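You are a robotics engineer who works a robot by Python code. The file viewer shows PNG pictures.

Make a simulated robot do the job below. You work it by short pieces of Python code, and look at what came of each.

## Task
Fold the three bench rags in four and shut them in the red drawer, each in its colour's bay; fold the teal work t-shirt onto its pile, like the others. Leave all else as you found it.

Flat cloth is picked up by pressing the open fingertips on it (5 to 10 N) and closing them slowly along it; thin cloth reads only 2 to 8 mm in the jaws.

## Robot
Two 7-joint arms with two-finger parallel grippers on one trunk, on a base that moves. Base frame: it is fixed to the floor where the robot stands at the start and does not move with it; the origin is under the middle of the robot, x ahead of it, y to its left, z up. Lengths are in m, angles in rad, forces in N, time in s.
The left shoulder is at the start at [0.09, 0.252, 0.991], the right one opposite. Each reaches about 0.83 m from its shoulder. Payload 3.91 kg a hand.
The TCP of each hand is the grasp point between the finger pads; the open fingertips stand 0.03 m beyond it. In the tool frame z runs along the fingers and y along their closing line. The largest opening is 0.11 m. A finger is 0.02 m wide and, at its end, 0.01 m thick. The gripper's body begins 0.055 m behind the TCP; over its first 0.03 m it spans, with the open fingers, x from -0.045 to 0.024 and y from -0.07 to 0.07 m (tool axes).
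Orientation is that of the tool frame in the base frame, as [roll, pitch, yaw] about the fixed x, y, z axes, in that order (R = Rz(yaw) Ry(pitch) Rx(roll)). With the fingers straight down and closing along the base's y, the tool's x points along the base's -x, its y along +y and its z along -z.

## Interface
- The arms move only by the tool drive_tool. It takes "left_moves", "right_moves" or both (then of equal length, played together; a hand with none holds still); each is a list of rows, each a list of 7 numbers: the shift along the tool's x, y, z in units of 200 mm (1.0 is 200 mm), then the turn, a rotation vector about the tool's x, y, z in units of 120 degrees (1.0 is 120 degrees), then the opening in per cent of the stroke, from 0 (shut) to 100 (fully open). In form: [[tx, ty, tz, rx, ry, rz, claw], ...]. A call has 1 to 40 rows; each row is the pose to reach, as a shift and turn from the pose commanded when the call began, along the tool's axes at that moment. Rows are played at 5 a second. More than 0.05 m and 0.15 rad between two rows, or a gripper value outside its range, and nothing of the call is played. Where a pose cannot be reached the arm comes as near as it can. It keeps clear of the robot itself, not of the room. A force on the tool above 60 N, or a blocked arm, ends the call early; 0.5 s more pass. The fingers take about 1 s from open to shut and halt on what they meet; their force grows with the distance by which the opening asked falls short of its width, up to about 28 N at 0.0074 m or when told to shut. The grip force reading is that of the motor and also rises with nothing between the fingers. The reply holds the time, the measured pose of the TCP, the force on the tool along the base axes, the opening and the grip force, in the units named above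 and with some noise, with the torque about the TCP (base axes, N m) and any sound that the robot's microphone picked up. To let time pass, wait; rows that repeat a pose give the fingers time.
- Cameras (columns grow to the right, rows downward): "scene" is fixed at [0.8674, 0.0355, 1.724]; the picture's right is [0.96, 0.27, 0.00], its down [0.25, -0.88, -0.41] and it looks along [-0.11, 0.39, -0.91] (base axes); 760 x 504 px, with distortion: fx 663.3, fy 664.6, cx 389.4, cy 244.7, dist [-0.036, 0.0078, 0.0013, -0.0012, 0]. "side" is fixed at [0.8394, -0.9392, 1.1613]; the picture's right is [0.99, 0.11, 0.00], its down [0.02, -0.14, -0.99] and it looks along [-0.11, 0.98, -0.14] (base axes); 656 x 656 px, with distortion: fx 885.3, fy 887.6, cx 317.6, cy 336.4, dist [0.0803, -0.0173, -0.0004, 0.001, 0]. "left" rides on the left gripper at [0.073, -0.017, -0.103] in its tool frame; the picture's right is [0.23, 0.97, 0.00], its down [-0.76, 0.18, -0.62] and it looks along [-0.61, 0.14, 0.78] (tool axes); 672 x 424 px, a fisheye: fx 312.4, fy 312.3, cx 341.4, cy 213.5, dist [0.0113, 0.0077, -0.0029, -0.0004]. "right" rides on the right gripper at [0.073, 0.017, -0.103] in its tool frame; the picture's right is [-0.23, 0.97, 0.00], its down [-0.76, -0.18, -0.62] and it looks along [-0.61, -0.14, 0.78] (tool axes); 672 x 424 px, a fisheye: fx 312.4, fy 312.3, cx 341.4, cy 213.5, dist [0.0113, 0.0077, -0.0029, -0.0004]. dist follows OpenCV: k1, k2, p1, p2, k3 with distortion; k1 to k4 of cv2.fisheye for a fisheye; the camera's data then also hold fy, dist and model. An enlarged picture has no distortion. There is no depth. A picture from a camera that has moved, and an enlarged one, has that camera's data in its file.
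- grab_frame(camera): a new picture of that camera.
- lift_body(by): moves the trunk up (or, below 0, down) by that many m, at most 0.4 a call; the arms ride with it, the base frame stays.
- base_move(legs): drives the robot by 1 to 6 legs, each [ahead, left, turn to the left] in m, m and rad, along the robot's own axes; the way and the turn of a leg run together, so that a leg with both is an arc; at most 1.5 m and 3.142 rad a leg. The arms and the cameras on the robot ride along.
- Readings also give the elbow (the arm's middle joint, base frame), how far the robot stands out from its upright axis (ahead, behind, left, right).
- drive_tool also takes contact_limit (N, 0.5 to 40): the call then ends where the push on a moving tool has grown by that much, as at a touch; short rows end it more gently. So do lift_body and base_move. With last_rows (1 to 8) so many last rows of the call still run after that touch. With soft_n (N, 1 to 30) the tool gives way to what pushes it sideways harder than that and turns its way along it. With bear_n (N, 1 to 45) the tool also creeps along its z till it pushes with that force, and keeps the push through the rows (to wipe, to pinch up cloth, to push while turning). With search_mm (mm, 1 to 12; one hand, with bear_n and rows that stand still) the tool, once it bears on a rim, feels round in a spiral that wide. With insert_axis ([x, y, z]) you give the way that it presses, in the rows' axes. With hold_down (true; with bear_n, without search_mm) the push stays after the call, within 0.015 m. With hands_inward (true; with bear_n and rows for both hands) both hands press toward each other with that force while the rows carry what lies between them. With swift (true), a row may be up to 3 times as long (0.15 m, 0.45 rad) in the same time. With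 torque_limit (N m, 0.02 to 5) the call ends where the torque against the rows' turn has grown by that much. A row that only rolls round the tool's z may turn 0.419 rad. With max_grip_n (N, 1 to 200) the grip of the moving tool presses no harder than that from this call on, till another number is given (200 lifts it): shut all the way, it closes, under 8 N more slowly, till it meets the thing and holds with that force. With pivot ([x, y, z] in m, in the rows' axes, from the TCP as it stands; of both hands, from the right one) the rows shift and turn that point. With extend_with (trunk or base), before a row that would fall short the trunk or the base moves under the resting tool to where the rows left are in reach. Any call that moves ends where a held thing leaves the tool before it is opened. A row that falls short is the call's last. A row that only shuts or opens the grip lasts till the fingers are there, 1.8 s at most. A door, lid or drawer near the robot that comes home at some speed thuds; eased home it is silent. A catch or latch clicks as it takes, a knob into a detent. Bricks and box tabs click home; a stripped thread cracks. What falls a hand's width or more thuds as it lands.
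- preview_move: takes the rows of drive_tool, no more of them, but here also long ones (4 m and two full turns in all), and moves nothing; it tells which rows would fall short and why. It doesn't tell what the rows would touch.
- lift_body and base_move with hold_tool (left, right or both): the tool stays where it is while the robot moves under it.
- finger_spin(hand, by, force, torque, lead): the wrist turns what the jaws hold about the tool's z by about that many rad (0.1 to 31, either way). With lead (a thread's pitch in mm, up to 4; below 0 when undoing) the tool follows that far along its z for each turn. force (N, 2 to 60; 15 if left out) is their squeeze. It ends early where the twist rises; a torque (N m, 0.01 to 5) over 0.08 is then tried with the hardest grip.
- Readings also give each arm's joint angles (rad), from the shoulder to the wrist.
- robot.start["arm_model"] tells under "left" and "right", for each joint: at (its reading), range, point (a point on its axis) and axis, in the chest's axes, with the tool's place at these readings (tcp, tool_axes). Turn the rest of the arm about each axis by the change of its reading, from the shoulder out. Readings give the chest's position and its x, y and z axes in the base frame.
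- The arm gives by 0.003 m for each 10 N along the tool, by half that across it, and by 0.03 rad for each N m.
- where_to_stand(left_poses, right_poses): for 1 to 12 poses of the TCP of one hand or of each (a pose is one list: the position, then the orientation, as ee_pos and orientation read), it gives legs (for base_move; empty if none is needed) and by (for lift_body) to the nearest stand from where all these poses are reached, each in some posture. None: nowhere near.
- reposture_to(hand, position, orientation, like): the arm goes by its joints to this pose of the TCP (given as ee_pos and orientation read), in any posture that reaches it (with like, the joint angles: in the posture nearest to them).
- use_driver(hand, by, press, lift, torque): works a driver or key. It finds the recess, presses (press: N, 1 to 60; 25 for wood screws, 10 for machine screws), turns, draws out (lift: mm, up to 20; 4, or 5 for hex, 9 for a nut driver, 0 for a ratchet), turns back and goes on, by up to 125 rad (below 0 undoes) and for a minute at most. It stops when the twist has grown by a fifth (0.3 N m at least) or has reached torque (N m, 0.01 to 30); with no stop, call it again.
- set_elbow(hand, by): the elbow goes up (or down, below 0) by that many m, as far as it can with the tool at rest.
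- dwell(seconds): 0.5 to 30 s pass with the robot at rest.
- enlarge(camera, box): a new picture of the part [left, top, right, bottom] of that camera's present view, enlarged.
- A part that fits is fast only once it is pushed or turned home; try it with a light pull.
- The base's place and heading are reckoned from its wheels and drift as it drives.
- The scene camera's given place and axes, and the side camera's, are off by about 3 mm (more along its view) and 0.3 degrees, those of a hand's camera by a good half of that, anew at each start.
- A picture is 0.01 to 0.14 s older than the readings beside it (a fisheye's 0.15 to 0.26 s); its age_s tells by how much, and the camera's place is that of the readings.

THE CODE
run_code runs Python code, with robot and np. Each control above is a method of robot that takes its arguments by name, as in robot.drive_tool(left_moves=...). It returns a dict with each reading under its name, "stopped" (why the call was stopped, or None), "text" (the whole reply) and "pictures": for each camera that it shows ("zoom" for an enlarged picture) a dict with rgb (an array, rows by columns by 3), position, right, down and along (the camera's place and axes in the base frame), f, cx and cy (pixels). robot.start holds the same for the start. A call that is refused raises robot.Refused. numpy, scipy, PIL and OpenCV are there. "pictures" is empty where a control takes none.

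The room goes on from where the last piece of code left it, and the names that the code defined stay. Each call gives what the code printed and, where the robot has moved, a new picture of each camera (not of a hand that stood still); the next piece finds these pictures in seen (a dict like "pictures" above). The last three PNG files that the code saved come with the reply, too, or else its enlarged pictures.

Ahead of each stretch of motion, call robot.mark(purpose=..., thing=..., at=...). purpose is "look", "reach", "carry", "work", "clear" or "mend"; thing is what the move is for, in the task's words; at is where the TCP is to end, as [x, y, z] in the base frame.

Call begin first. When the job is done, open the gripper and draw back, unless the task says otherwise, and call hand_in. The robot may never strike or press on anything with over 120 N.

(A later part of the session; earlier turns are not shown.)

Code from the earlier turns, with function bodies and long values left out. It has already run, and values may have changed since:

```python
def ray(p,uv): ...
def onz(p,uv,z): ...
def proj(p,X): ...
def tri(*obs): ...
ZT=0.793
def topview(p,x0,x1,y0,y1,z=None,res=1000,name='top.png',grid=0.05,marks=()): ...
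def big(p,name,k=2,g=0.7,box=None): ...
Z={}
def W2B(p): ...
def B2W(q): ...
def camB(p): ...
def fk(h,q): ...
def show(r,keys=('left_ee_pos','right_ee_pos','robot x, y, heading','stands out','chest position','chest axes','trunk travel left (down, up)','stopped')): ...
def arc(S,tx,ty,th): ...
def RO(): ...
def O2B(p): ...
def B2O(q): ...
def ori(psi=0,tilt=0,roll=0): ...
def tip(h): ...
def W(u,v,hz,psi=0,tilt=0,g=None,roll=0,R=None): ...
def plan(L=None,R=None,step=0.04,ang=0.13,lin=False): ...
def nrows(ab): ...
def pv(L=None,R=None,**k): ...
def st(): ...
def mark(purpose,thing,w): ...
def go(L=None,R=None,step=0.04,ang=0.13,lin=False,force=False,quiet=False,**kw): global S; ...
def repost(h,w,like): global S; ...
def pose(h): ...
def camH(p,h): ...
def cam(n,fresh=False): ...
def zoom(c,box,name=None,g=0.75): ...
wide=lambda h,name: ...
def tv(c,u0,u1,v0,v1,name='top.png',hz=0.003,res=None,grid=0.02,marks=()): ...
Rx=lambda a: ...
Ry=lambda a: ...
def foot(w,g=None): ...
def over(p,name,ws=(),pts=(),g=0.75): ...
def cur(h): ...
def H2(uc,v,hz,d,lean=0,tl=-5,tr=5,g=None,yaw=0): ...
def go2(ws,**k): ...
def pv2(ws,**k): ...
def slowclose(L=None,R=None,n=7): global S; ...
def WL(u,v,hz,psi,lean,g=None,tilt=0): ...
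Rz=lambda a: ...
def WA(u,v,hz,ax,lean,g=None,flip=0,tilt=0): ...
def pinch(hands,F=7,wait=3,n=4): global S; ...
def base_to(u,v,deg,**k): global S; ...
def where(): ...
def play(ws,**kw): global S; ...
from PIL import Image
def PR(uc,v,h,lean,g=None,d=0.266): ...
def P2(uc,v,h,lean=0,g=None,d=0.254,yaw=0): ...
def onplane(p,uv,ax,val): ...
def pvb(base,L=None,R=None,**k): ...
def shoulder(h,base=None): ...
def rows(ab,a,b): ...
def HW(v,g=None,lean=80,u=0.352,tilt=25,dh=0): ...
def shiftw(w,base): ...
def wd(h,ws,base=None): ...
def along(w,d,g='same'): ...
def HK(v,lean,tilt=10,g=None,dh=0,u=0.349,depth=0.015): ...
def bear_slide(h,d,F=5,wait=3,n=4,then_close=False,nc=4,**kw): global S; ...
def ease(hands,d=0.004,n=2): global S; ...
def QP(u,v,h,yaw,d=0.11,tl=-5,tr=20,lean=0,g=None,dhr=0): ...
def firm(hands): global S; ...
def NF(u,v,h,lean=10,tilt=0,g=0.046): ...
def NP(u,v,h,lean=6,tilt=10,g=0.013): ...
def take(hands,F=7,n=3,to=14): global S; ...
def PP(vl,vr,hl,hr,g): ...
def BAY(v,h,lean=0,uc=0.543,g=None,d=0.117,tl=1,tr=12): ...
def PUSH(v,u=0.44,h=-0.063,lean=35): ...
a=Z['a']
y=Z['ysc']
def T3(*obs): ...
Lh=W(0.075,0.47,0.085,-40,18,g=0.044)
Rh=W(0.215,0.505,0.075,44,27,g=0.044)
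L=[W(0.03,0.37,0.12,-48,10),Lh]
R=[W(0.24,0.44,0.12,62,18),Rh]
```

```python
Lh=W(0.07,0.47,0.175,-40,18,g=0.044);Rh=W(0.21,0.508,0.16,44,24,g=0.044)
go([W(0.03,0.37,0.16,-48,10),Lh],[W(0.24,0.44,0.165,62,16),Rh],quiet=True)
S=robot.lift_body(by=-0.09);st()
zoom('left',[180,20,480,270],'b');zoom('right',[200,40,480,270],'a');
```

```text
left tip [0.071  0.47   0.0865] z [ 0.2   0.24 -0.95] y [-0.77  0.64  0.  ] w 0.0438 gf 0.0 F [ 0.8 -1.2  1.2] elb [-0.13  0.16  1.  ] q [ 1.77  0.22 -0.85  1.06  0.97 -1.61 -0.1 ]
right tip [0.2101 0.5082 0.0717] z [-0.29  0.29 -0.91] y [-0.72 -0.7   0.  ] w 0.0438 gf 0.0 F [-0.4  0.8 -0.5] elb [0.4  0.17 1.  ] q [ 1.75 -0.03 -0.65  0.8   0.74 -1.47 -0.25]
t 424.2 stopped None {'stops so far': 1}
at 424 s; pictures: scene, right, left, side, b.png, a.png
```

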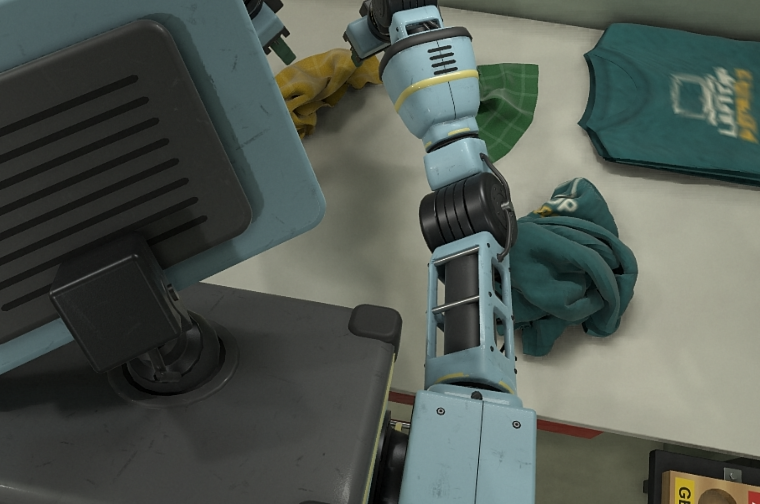

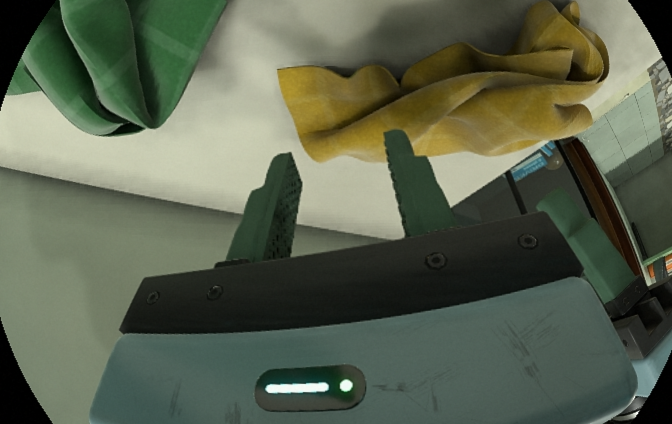

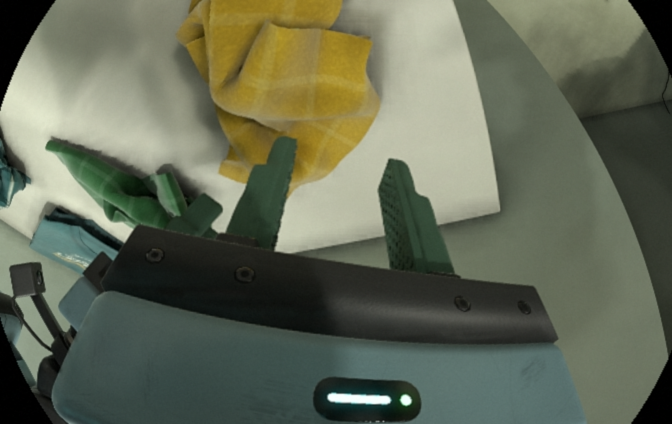

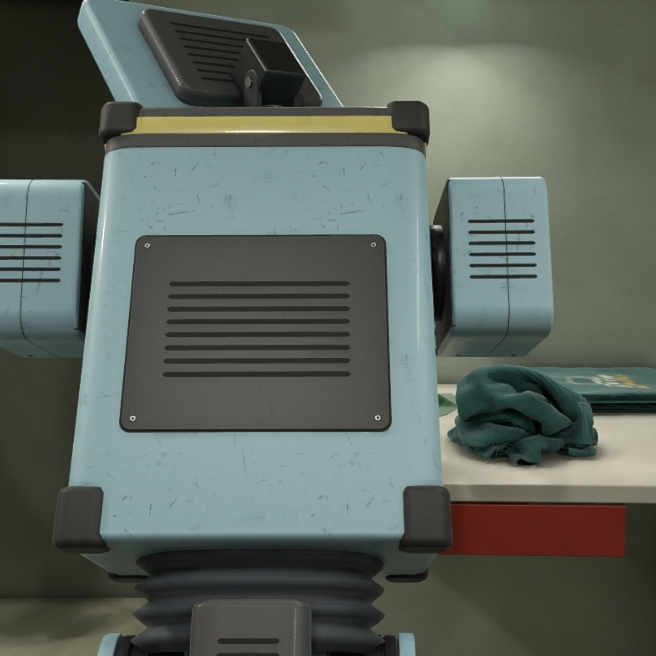

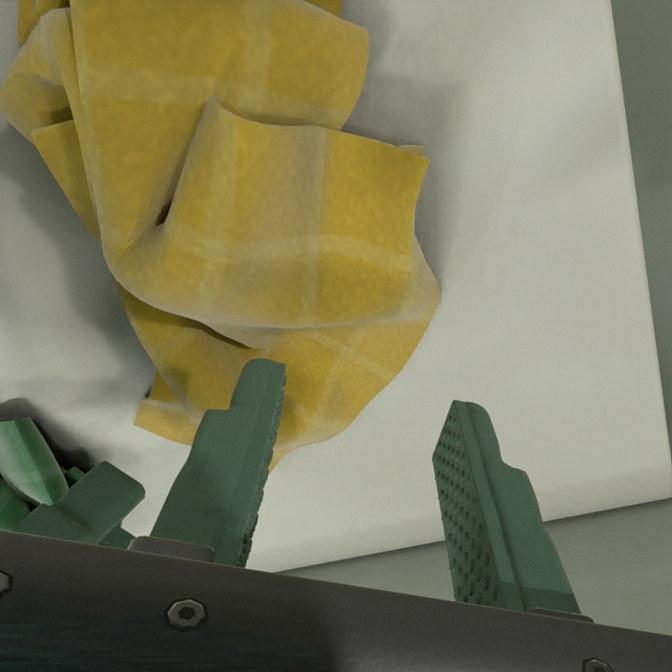

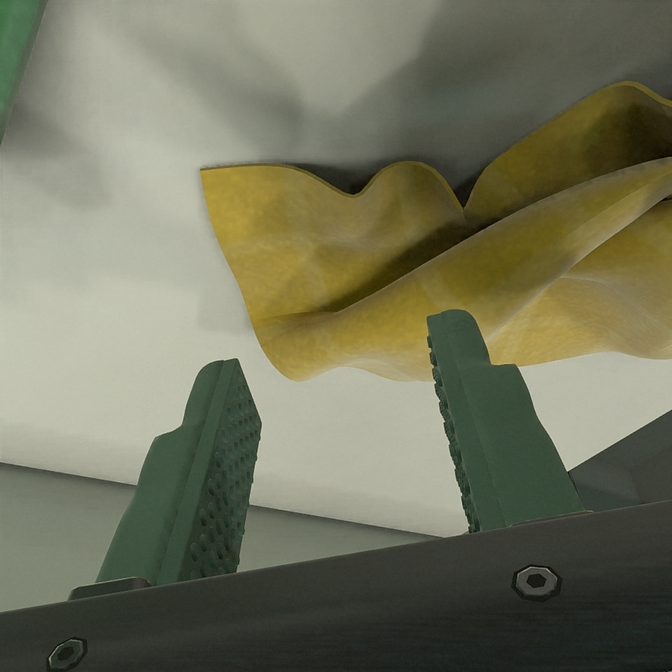

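```python
a=Z['a'];b=Z['b']
print('C2',T3((b,(428,158)),(y,(110,217))))
print('pleat top',T3((b,(215,98)),(y,(173,298))),'mid',T3((b,(318,126)),(y,(141,261))))
print('hem bump',T3((b,(440,296)),(y,(222,135))))
print('C1',T3((a,(201,170)),(b,(136,423))),onz(a,(201,170),ZT+0.002).round(4),'hem',onz(a,(255,335),ZT+0.002).round(4),'side',onz(a,(355,194),ZT+0.012).round(4),onz(a,(415,162),ZT+0.002).round(4))
wr=W(0.208,0.513,0.003,42,22,g=0.042);over(a,'a2',[wr])
tv('left',0.0,0.2,0.37,0.57,'b2.png',hz=0.015);
```

```text
C2 (array([0.046 , 0.4522, 0.0203]), [0.0062, 0.0062])
pleat top (array([0.0848, 0.4092, 0.0371]), [0.0059, 0.0059]) mid (array([0.0668, 0.4273, 0.0313]), [0.0058, 0.0058])
hem bump (array([ 0.0683,  0.5251, -0.0179]), [0.0078, 0.0078])
C1 (array([ 0.2422,  0.5169, -0.0032]), [0.0043, 0.0043]) [0.2428 0.5186 0.795 ] hem [0.2005 0.5732 0.795 ] side [0.2055 0.4988 0.805 ] [0.1908 0.4879 0.795 ]
at 424 s; pictures: a2.png, b2.png
```

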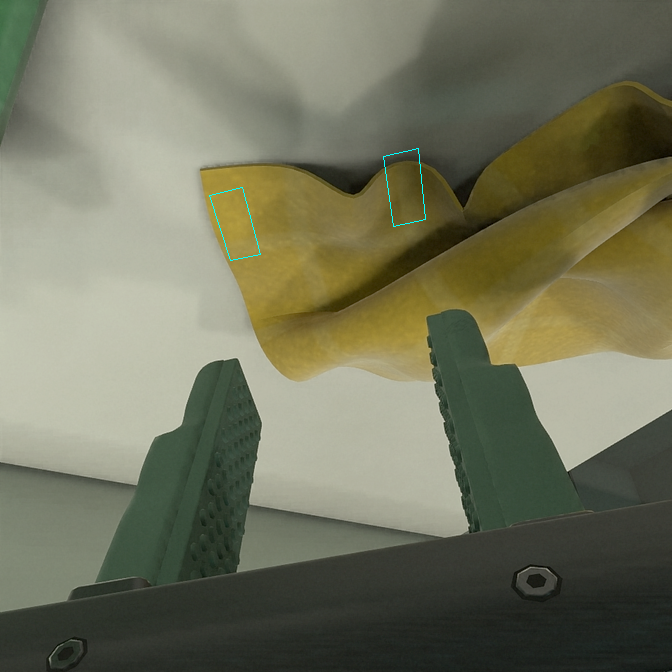

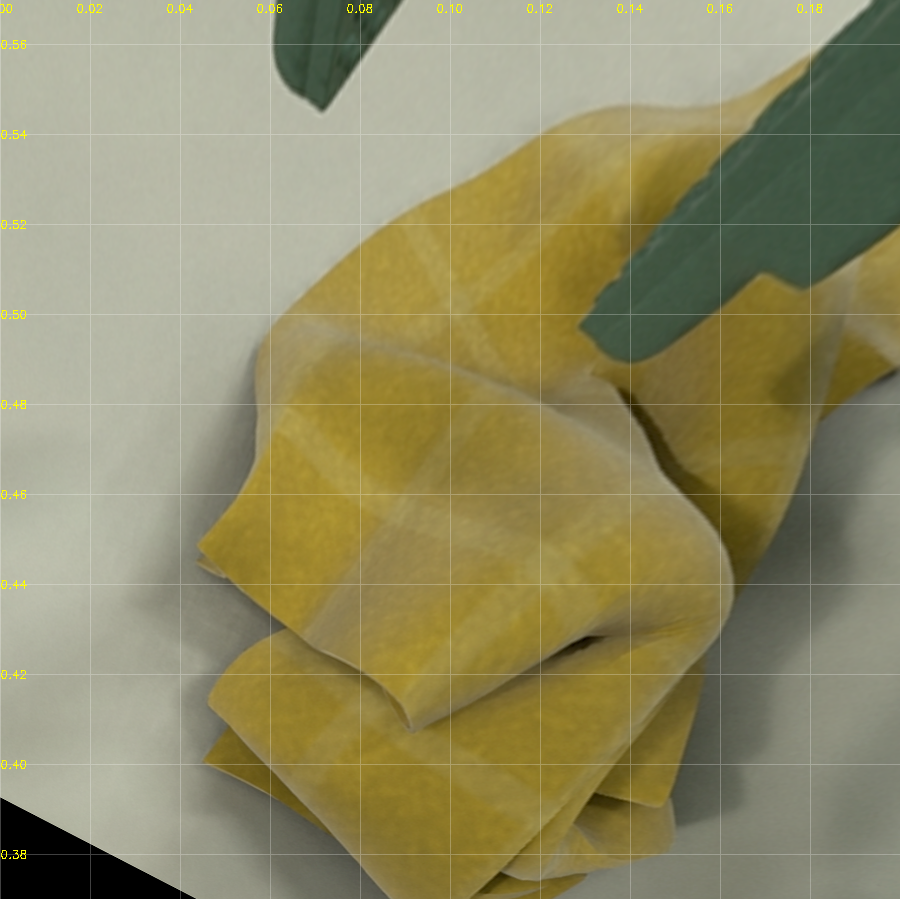

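```python
wl=W(0.081,0.4445,0.007,-43,12,g=0.038);wr=W(0.2045,0.517,0.007,42,20,g=0.042)
up=lambda w,d:(w[0]+np.array([0,0,d]),w[1],w[2])
print(wd('left',[wl]),wd('right',[wr]))
mark('reach','yellow rag',wl)
go([up(wl,0.05),wl],[up(wr,0.04),wr],step=[0.03,0.015])
mark('work','yellow rag',wl)
take(['left','right'],F=8)
zoom('right',[260,70,420,200],'a');zoom('left',[260,70,420,210],'b');
```

```text
[0.585] [0.641]
left tip [0.0813 0.4436 0.0062] z [ 0.14  0.15 -0.98] y [-0.73  0.68  0.  ] w 0.0377 gf 0.1 F [ 0.3 -1.2  1.5] elb [-0.12  0.15  0.97] q [ 1.66  0.2  -0.91  1.06  0.93 -1.59 -0.12]
right tip [0.2045 0.5164 0.0079] z [-0.23  0.25 -0.94] y [-0.74 -0.67  0.  ] w 0.0409 gf 0.3 F [-0.3  0.8  4.5] elb [0.36 0.17 1.02] q [ 1.81 -0.16 -0.66  0.4   0.7  -1.29 -0.34]
t 425.5 stopped None {"left joints allow a turn about the tool's z of": [2.967, -3.665], "right joints allow a turn about the tool's z of": [3.316, -2.618], 'stops so far': 1}
pressed [('left', 0.0011, 7.8, 0.0157), ('right', 0.0078, 8.1, 0.0139)] 427.8
left tip [0.0816 0.4448 0.0013] z [ 0.14  0.16 -0.98] y [-0.73  0.68  0.  ] w 0.0 gf 0.3 F [ 0.7 -2.   3. ] elb [-0.12  0.15  0.97] q [ 1.66  0.2  -0.91  1.05  0.93 -1.57 -0.13]
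right tip [0.2038 0.5163 0.0078] z [-0.22  0.26 -0.94] y [-0.74 -0.67 -0.01] w 0.0023 gf 28.0 F [-1.   0.8  4.7] elb [0.35 0.17 1.02] q [ 1.81 -0.16 -0.66  0.4   0.7  -1.29 -0.34]
t 428.8 stopped None {"left joints allow a turn about the tool's z of": [2.967, -3.665], "right joints allow a turn about the tool's z of": [3.316, -2.618], 'stops so far': 1}
at 429 s; pictures: scene, right, left, side, a.png, b.png
```

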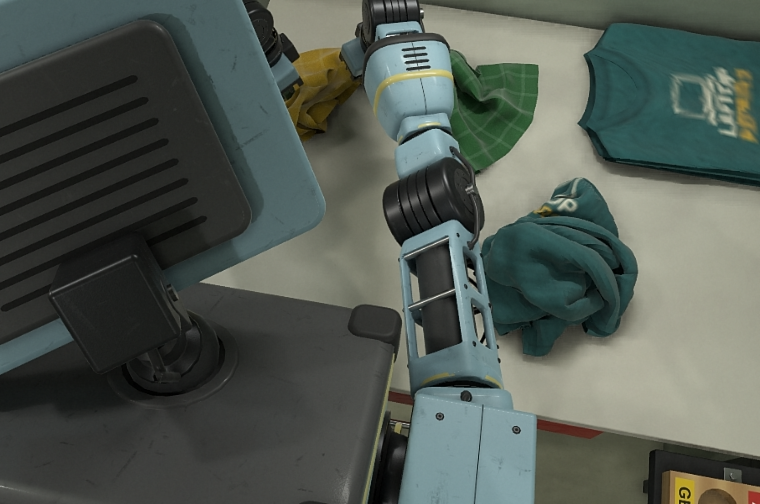

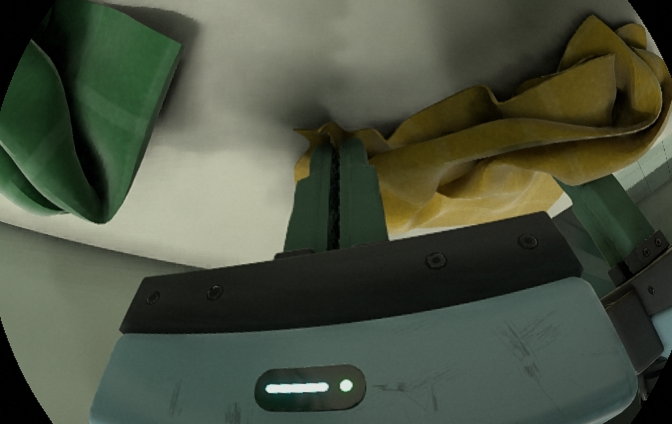

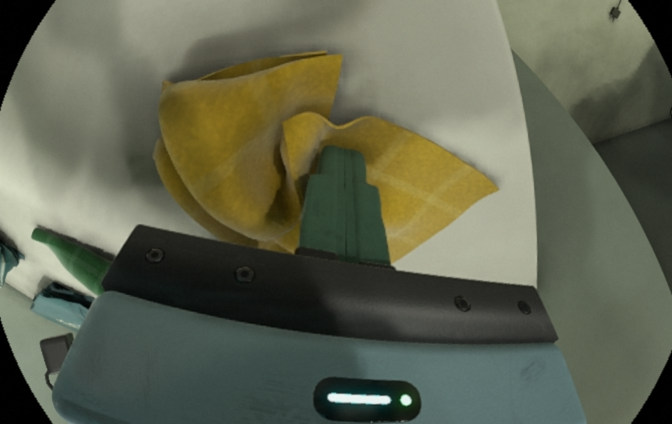

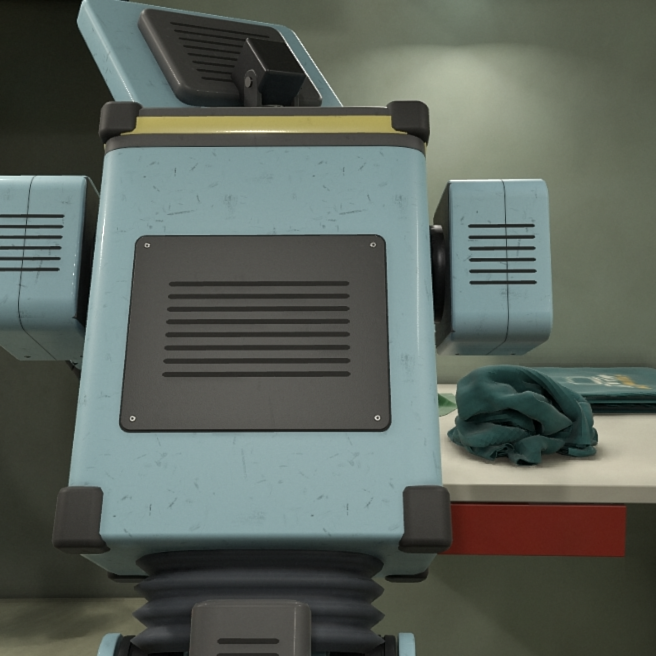

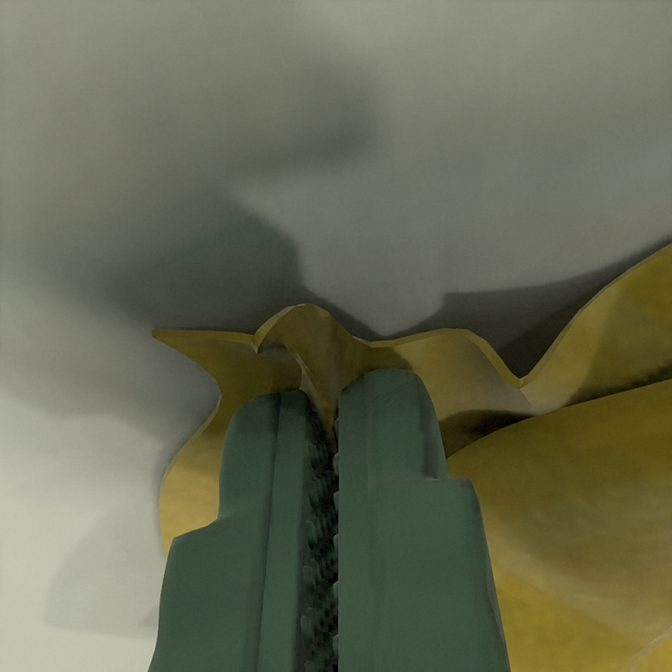

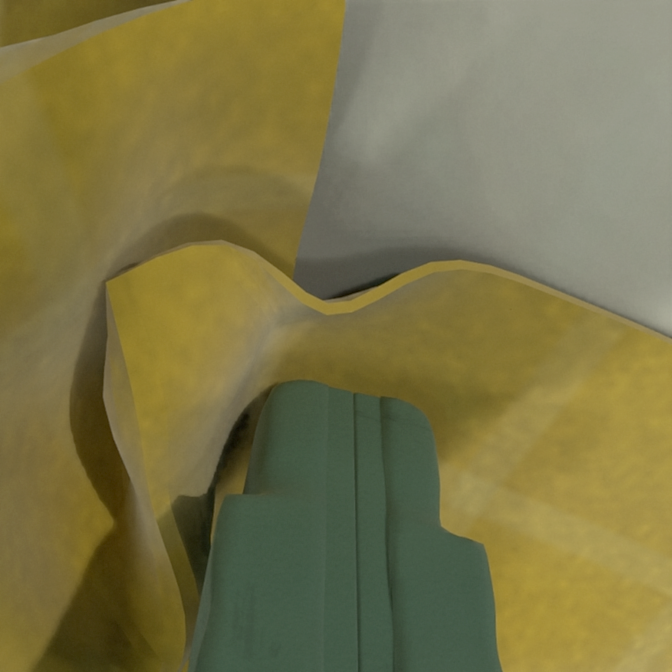

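```python
import inspect
print(where())
print(st())
```

```text
[ 0.182 -0.223  0.797]
left tip [0.0816 0.4448 0.0013] z [ 0.14  0.16 -0.98] y [-0.73  0.68  0.  ] w 0.0 gf 0.3 F [ 0.7 -2.   3. ] elb [-0.12  0.15  0.97] q [ 1.66  0.2  -0.91  1.05  0.93 -1.57 -0.13]
right tip [0.2038 0.5163 0.0078] z [-0.22  0.26 -0.94] y [-0.74 -0.67 -0.01] w 0.0023 gf 28.0 F [-1.   0.8  4.7] elb [0.35 0.17 1.02] q [ 1.81 -0.16 -0.66  0.4   0.7  -1.29 -0.34]
t 428.8 stopped None {"left joints allow a turn about the tool's z of": [2.967, -3.665], "right joints allow a turn about the tool's z of": [3.316, -2.618], 'stops so far': 1}
None
at 429 s; pictures: none, as the robot has not moved
```

```python
p=cam('left',True)
Image.fromarray(p['rgb']).resize((1344,848),Image.LANCZOS).save('a.png')
q=tv('scene',-0.06,0.36,0.3,0.72,'b.png')
q=tv('left',-0.06,0.22,0.36,0.64,'c.png')
```

```text
at 429 s; pictures: a.png, b.png, c.png
```

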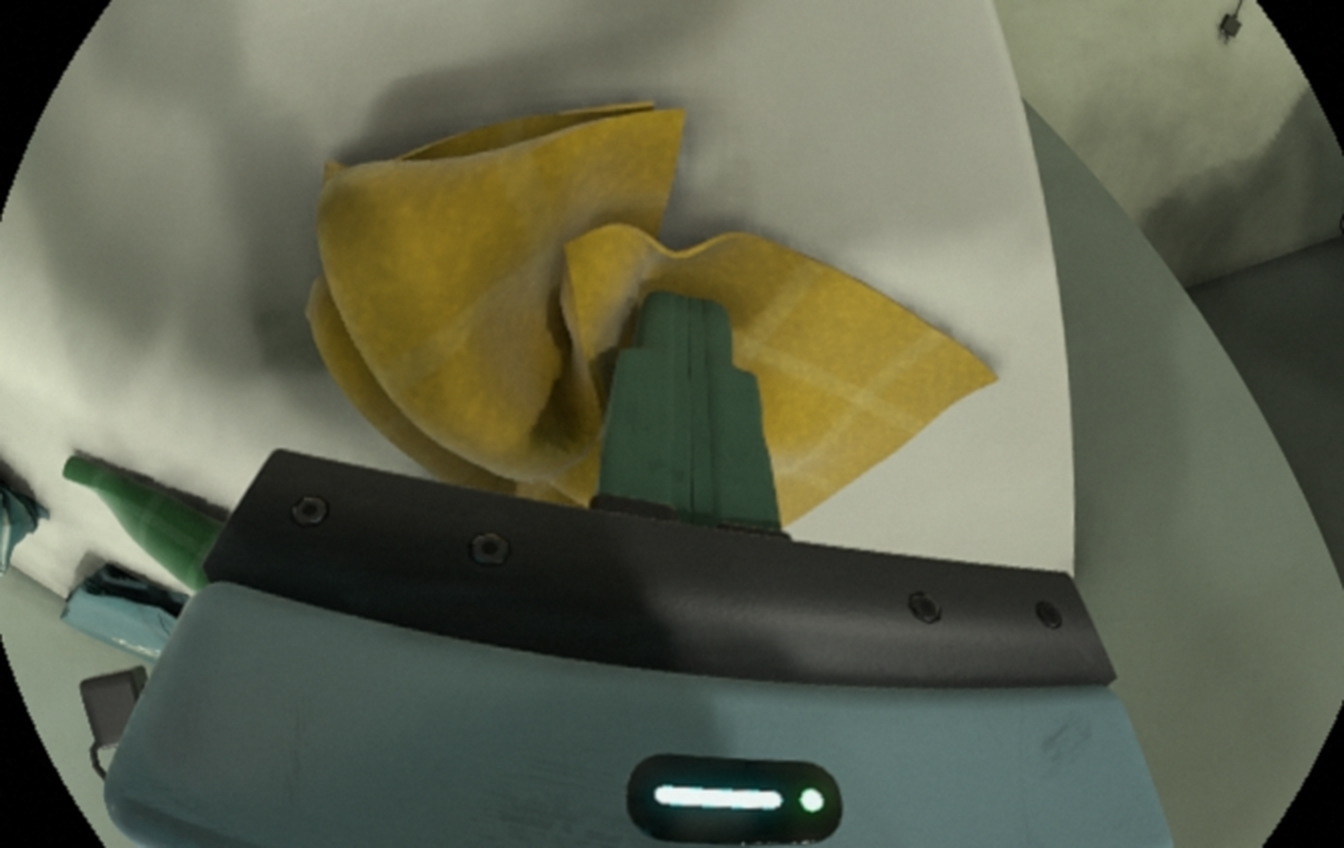

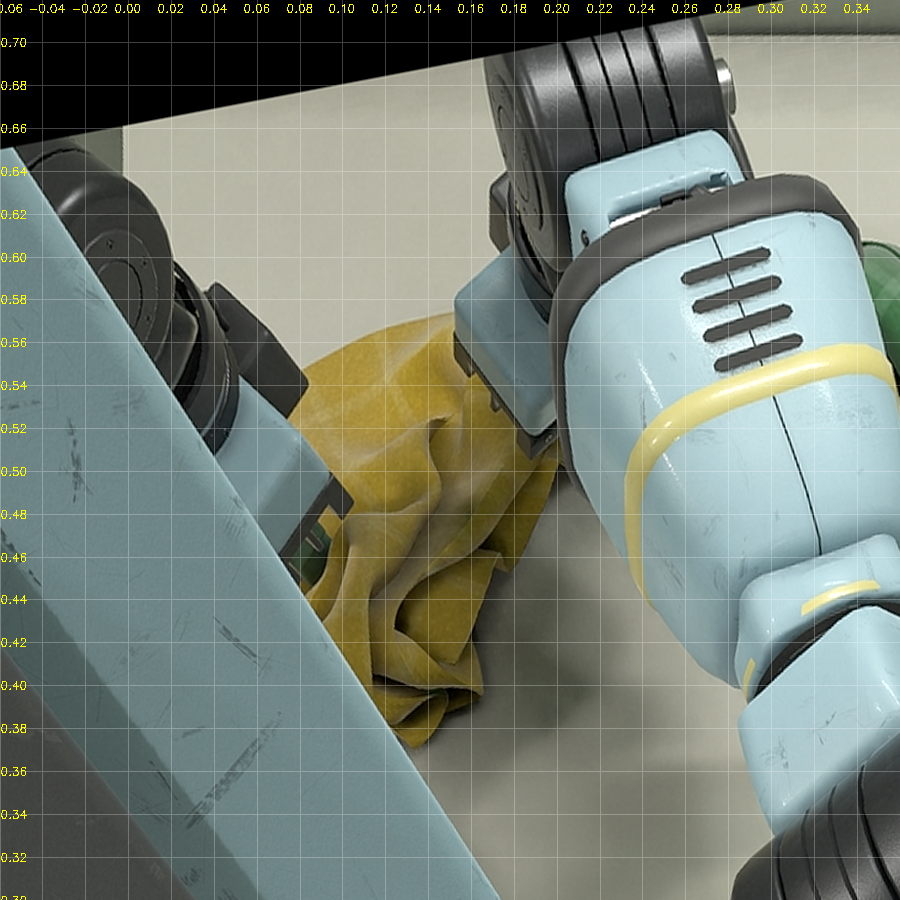

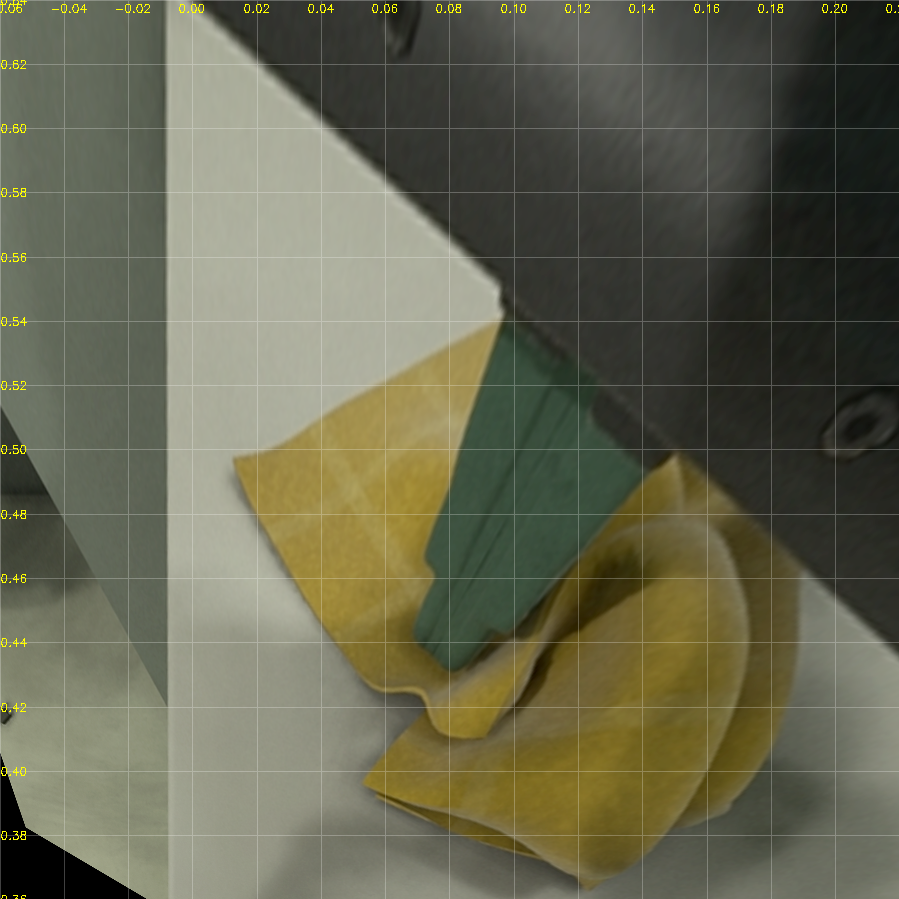

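```python
z=zoom('left',[380,100,540,280],'a')
p=cam('side',True)
uv=proj(p,np.array([[0.02,0.5,ZT],[0.25,0.5,ZT]]));print(uv)
z=zoom('side',[max(0,uv[0,0]-40),uv[0,1]-70,uv[1,0]+20,uv[0,1]+40],'b')
p=cam('right',True)
Image.fromarray(p['rgb']).resize((1344,848),Image.LANCZOS).save('c.png')
```

```text
[[208.045  403.6681]
 [327.7342 404.2396]]
at 429 s; pictures: a.png, b.png, c.png
```

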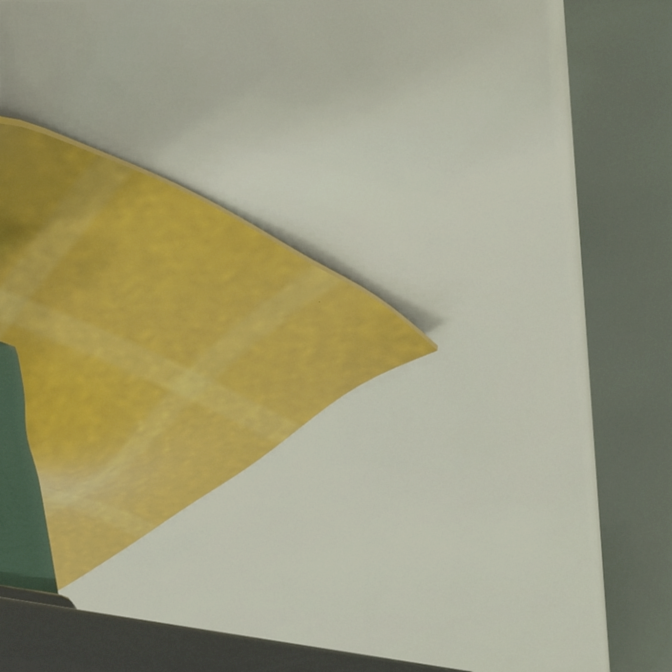

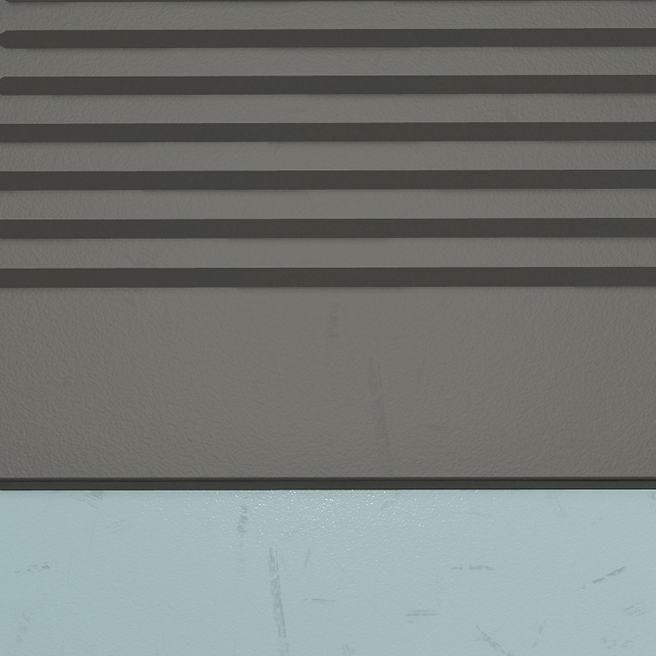

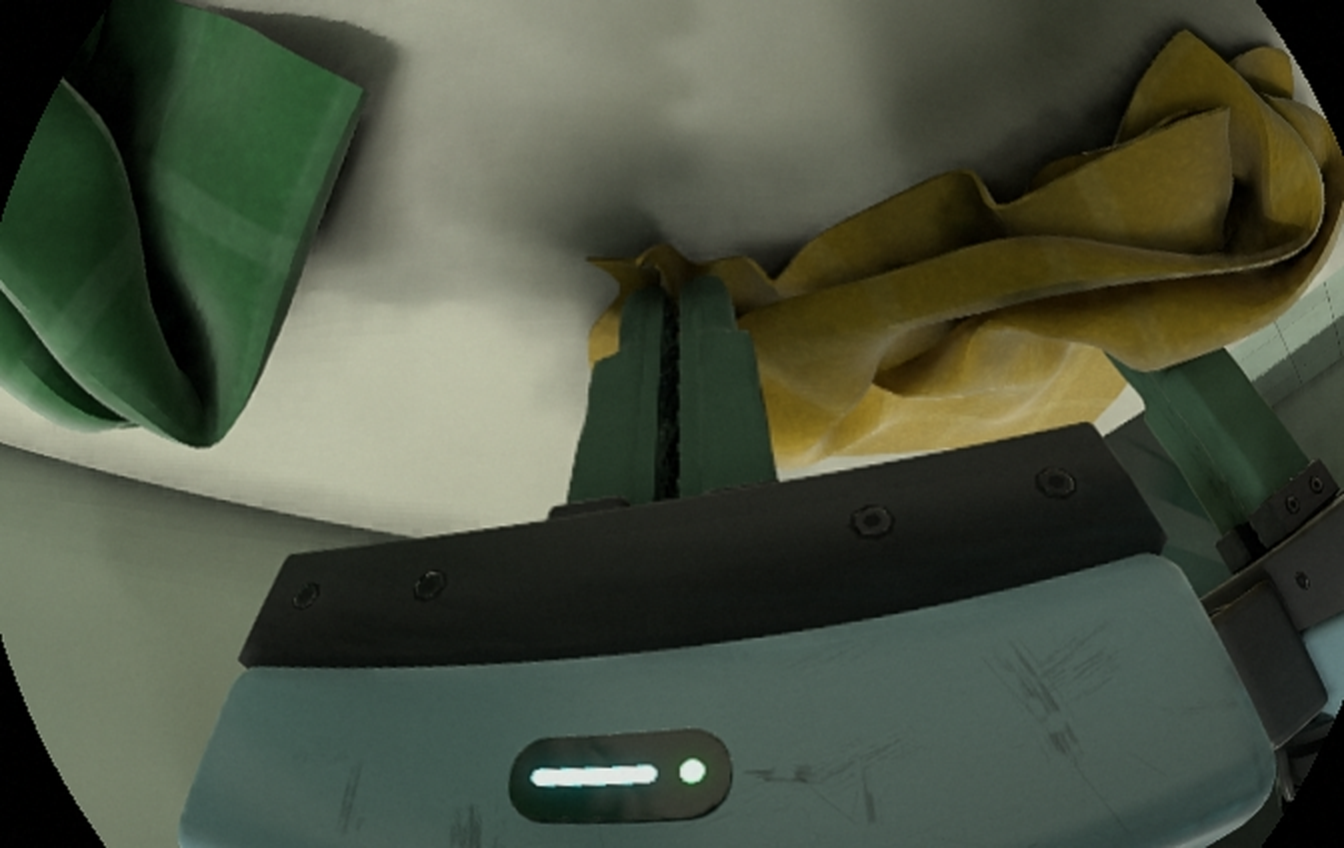

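```python
tgt=W(0.0415,0.476,0.003,-61,10,g=0.042)
print(wd('left',[tgt]))
mark('mend','yellow rag',tgt)
hov=along(tgt,-0.022)
go(L=[W(0.078,0.447,0.016,-45,12,g=0.014),W(0.06,0.46,0.026,-54,11,g=0.032),hov])
q=tv('left',-0.04,0.16,0.38,0.58,'a.png')
over(cam('left',True),'b',[tgt])
```

```text
[0.624]
left tip [0.0382 0.4741 0.024 ] z [ 0.15  0.08 -0.99] y [-0.48  0.88 -0.  ] w 0.0418 gf 0.1 F [ 1.  -2.   1.5] elb [-0.11  0.17  1.01] q [ 1.8   0.16 -0.91  0.72  1.02 -1.58 -0.65]
right tip [0.2038 0.5164 0.0078] z [-0.22  0.26 -0.94] y [-0.74 -0.67 -0.01] w 0.0023 gf 28.6 F [-0.9  0.6  5. ] elb [0.35 0.17 1.02] q [ 1.81 -0.16 -0.66  0.4   0.7  -1.29 -0.34]
t 430.4 stopped None {"left joints allow a turn about the tool's z of": [2.269, -3.84], 'stops so far': 1}
at 430 s; pictures: scene, left, side, a.png, b.png
```

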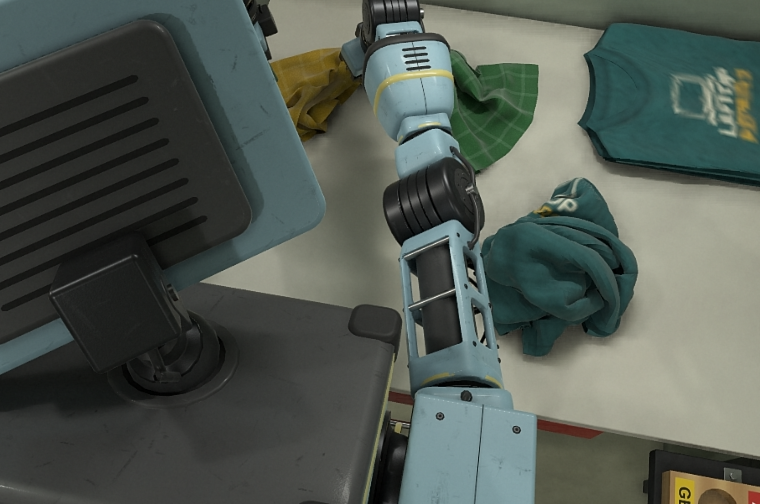

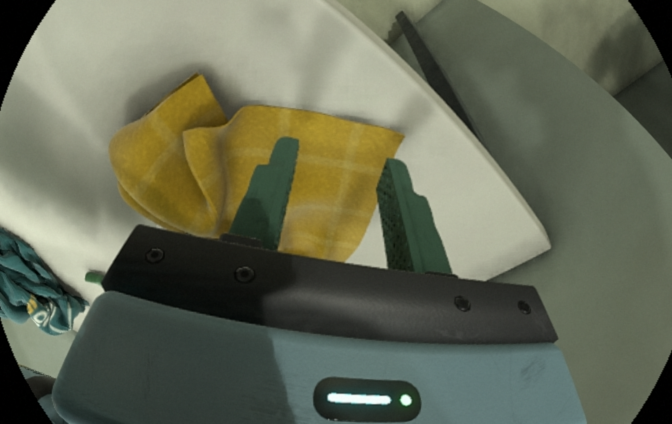

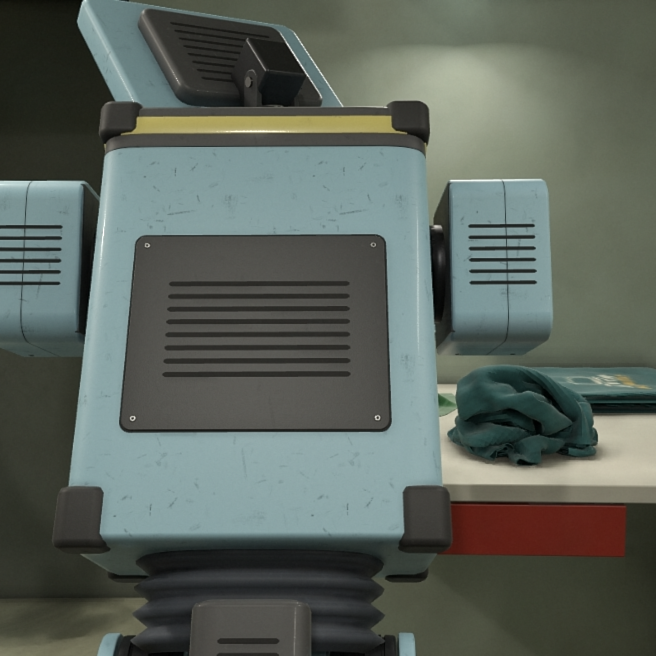

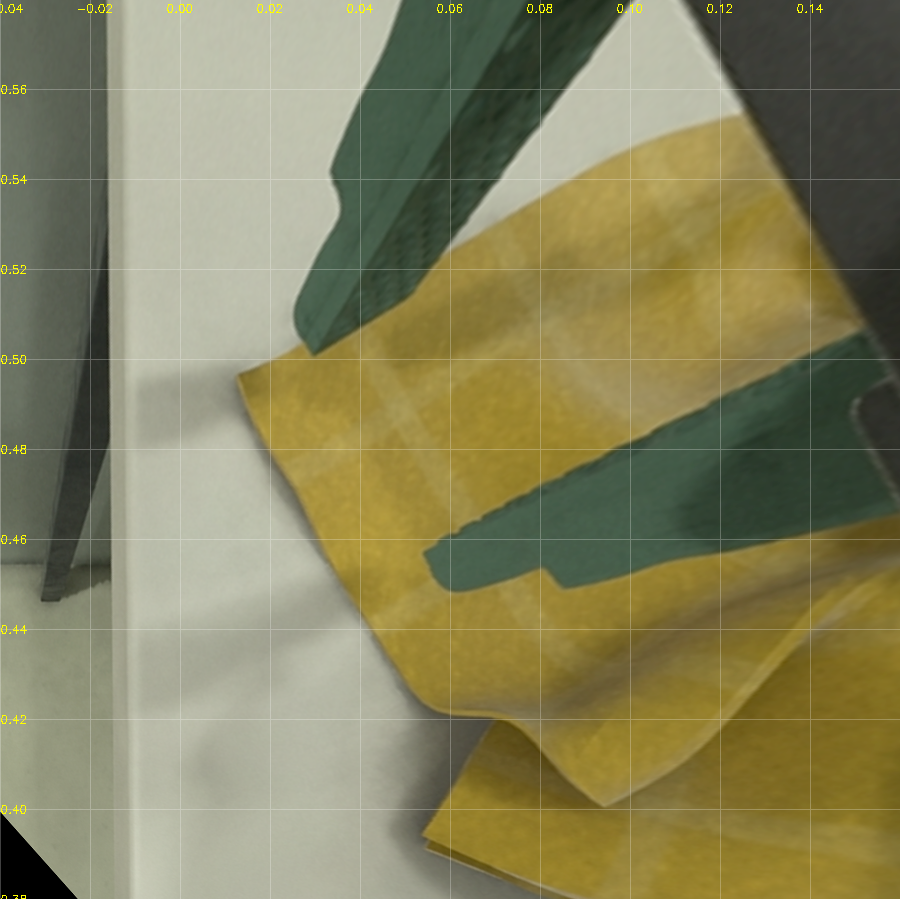

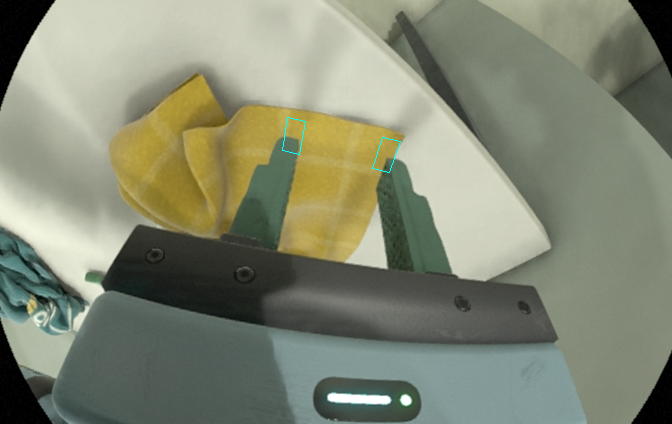

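```python
tgt=W(0.0435,0.4765,0.002,-61,8,g=0.042)
mark('reach','yellow rag',tgt)
go(L=[tgt],quiet=True)
take(['left'])
print(firm(['left']))
Image.fromarray(cam('left',True)['rgb']).resize((1344,848),Image.LANCZOS).save('a.png')
```

```text
pressed [('left', 0.0007, 7.9, 0.0151)] 433.1
left tip [0.0438 0.4761 0.001 ] z [ 0.12  0.07 -0.99] y [-0.48  0.88  0.  ] w 0.0029 gf 5.6 F [ 0.7 -2.1  2.9] elb [-0.09  0.17  1.01] q [ 1.8   0.1  -0.93  0.62  0.99 -1.54 -0.69]
right tip [0.2041 0.5162 0.0078] z [-0.22  0.26 -0.94] y [-0.74 -0.67 -0.01] w 0.0023 gf 28.1 F [-0.6 -0.1  4.9] elb [0.35 0.17 1.02] q [ 1.81 -0.16 -0.66  0.4   0.7  -1.29 -0.34]
t 433.8 stopped None {"left joints allow a turn about the tool's z of": [2.269, -3.84], 'stops so far': 1}
shut [('left', 0.0023, 27.9)] 434.7
True
at 435 s; pictures: scene, left, side, a.png
```

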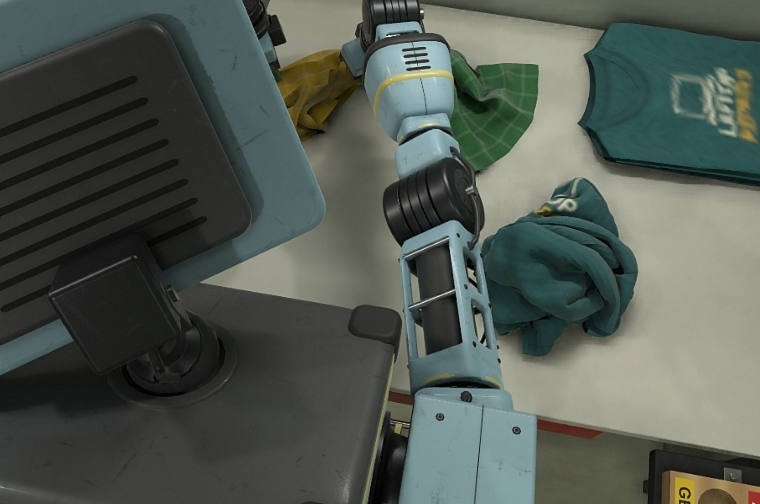

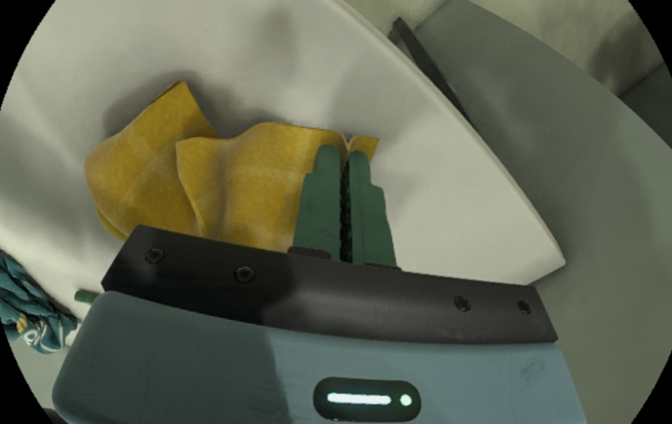

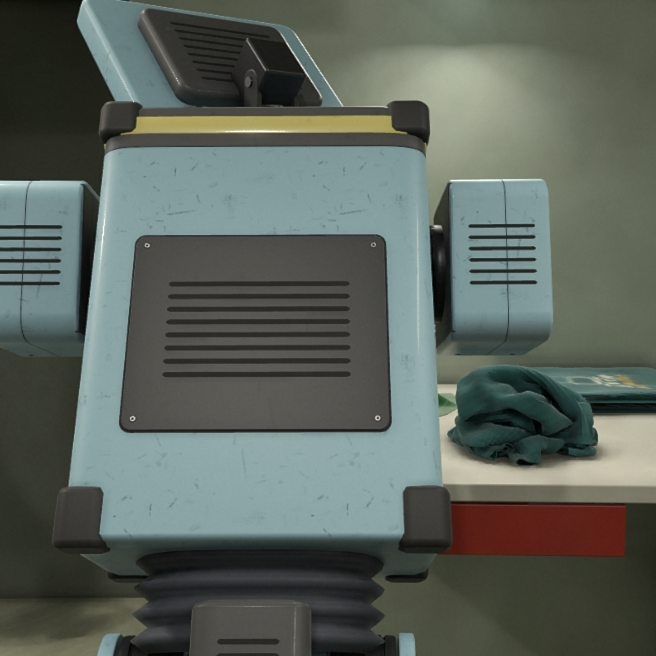

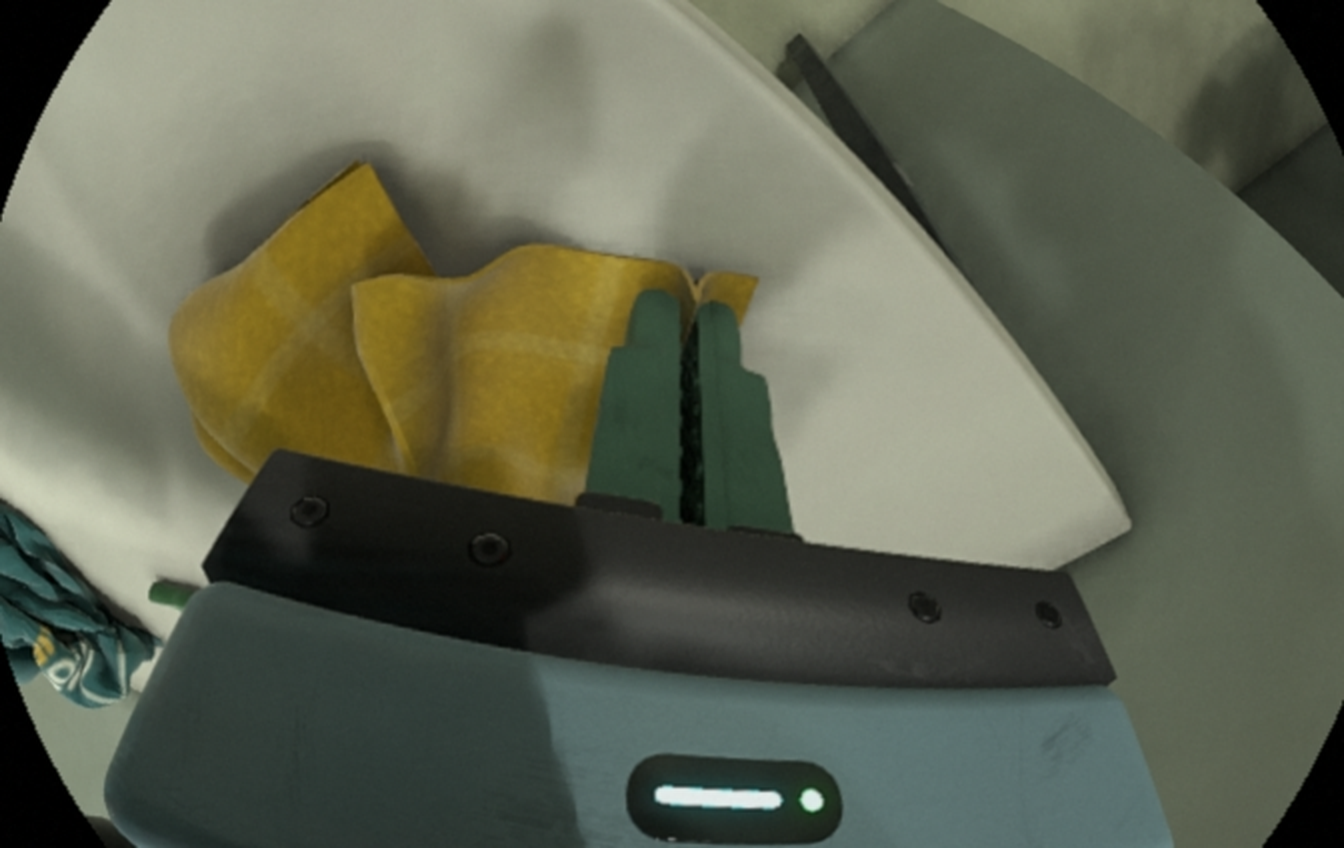

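```python
ws=[(W(0.038,0.462,0.06,-70,6),W(0.218,0.495,0.065,56,14)),
    (W(0.028,0.425,0.14,-83,2),W(0.248,0.44,0.14,78,5)),
    P2(0.145,0.37,0.215,10,d=0.245)]
print(wd('left',[w[0] for w in ws]),wd('right',[w[1] for w in ws]))
mark('carry','yellow rag',ws[-1][1])
go2(ws,step=0.035)
S=robot.lift_body(by=0.09);st()
base_to(0.10,-0.41,-10);st()
for c in ('left','right'):
    Image.fromarray(cam(c,True)['rgb']).save(c+'.png')
```

```text
[0.617, 0.591, 0.515] [0.638, 0.611, 0.525]
left tip [0.0234 0.3699 0.2118] z [ 0.    0.17 -0.98] y [0.   0.98 0.17] w 0.0023 gf 27.6 F [ 2.9 -1.8  1.5] elb [-0.21  0.15  1.12] q [ 2.17  0.5  -1.26  1.48  1.45 -1.81 -0.64]
right tip [0.2676 0.37   0.2127] z [-0.    0.17 -0.99] y [-0.   -0.99 -0.17] w 0.0023 gf 28.3 F [-1.9 -0.1 -0.1] elb [0.49 0.18 1.08] q [ 2.01  0.26 -1.    1.42  1.21 -2.   -0.56]
t 437.0 stopped None {"left joints allow a turn about the tool's z of": [2.269, -3.665], "right joints allow a turn about the tool's z of": [3.491, -2.443], 'stops so far': 1}
left tip [0.0229 0.3715 0.2998] z [ 0.    0.17 -0.99] y [-0.01  0.99  0.17] w 0.0023 gf 28.4 F [ 3.3 -2.6  1.6] elb [-0.18  0.14  1.17] q [ 1.81  0.37 -0.94  1.36  1.16 -1.98 -0.77]
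right tip [0.2677 0.3715 0.3012] z [-0.    0.17 -0.99] y [-0.01 -0.99 -0.17] w 0.0023 gf 28.2 F [-1.3 -0.6  0.1] elb [0.47 0.16 1.17] q [ 1.82  0.2  -0.94  1.3   1.1  -2.01 -0.66]
t 439.0 stopped None {'stops so far': 1}
base [  0.093  -0.41  -10.376] None None
left tip [0.0586 0.2061 0.3008] z [ 0.04  0.17 -0.98] y [0.18 0.97 0.17] w 0.0023 gf 28.1 F [ 2.  -2.8  1.5] elb [-0.18  0.01  1.17] q [ 1.81  0.37 -0.95  1.36  1.16 -1.98 -0.76]
right tip [0.2973 0.158  0.3024] z [ 0.03  0.16 -0.99] y [-0.19 -0.97 -0.17] w 0.0023 gf 27.8 F [-1.5  0.1 -0.3] elb [ 0.46 -0.09  1.17] q [ 1.82  0.2  -0.94  1.29  1.1  -2.01 -0.66]
t 441.7 stopped None {'stops so far': 1}
at 443 s; pictures: scene, right, left, side, left.png, right.png
```

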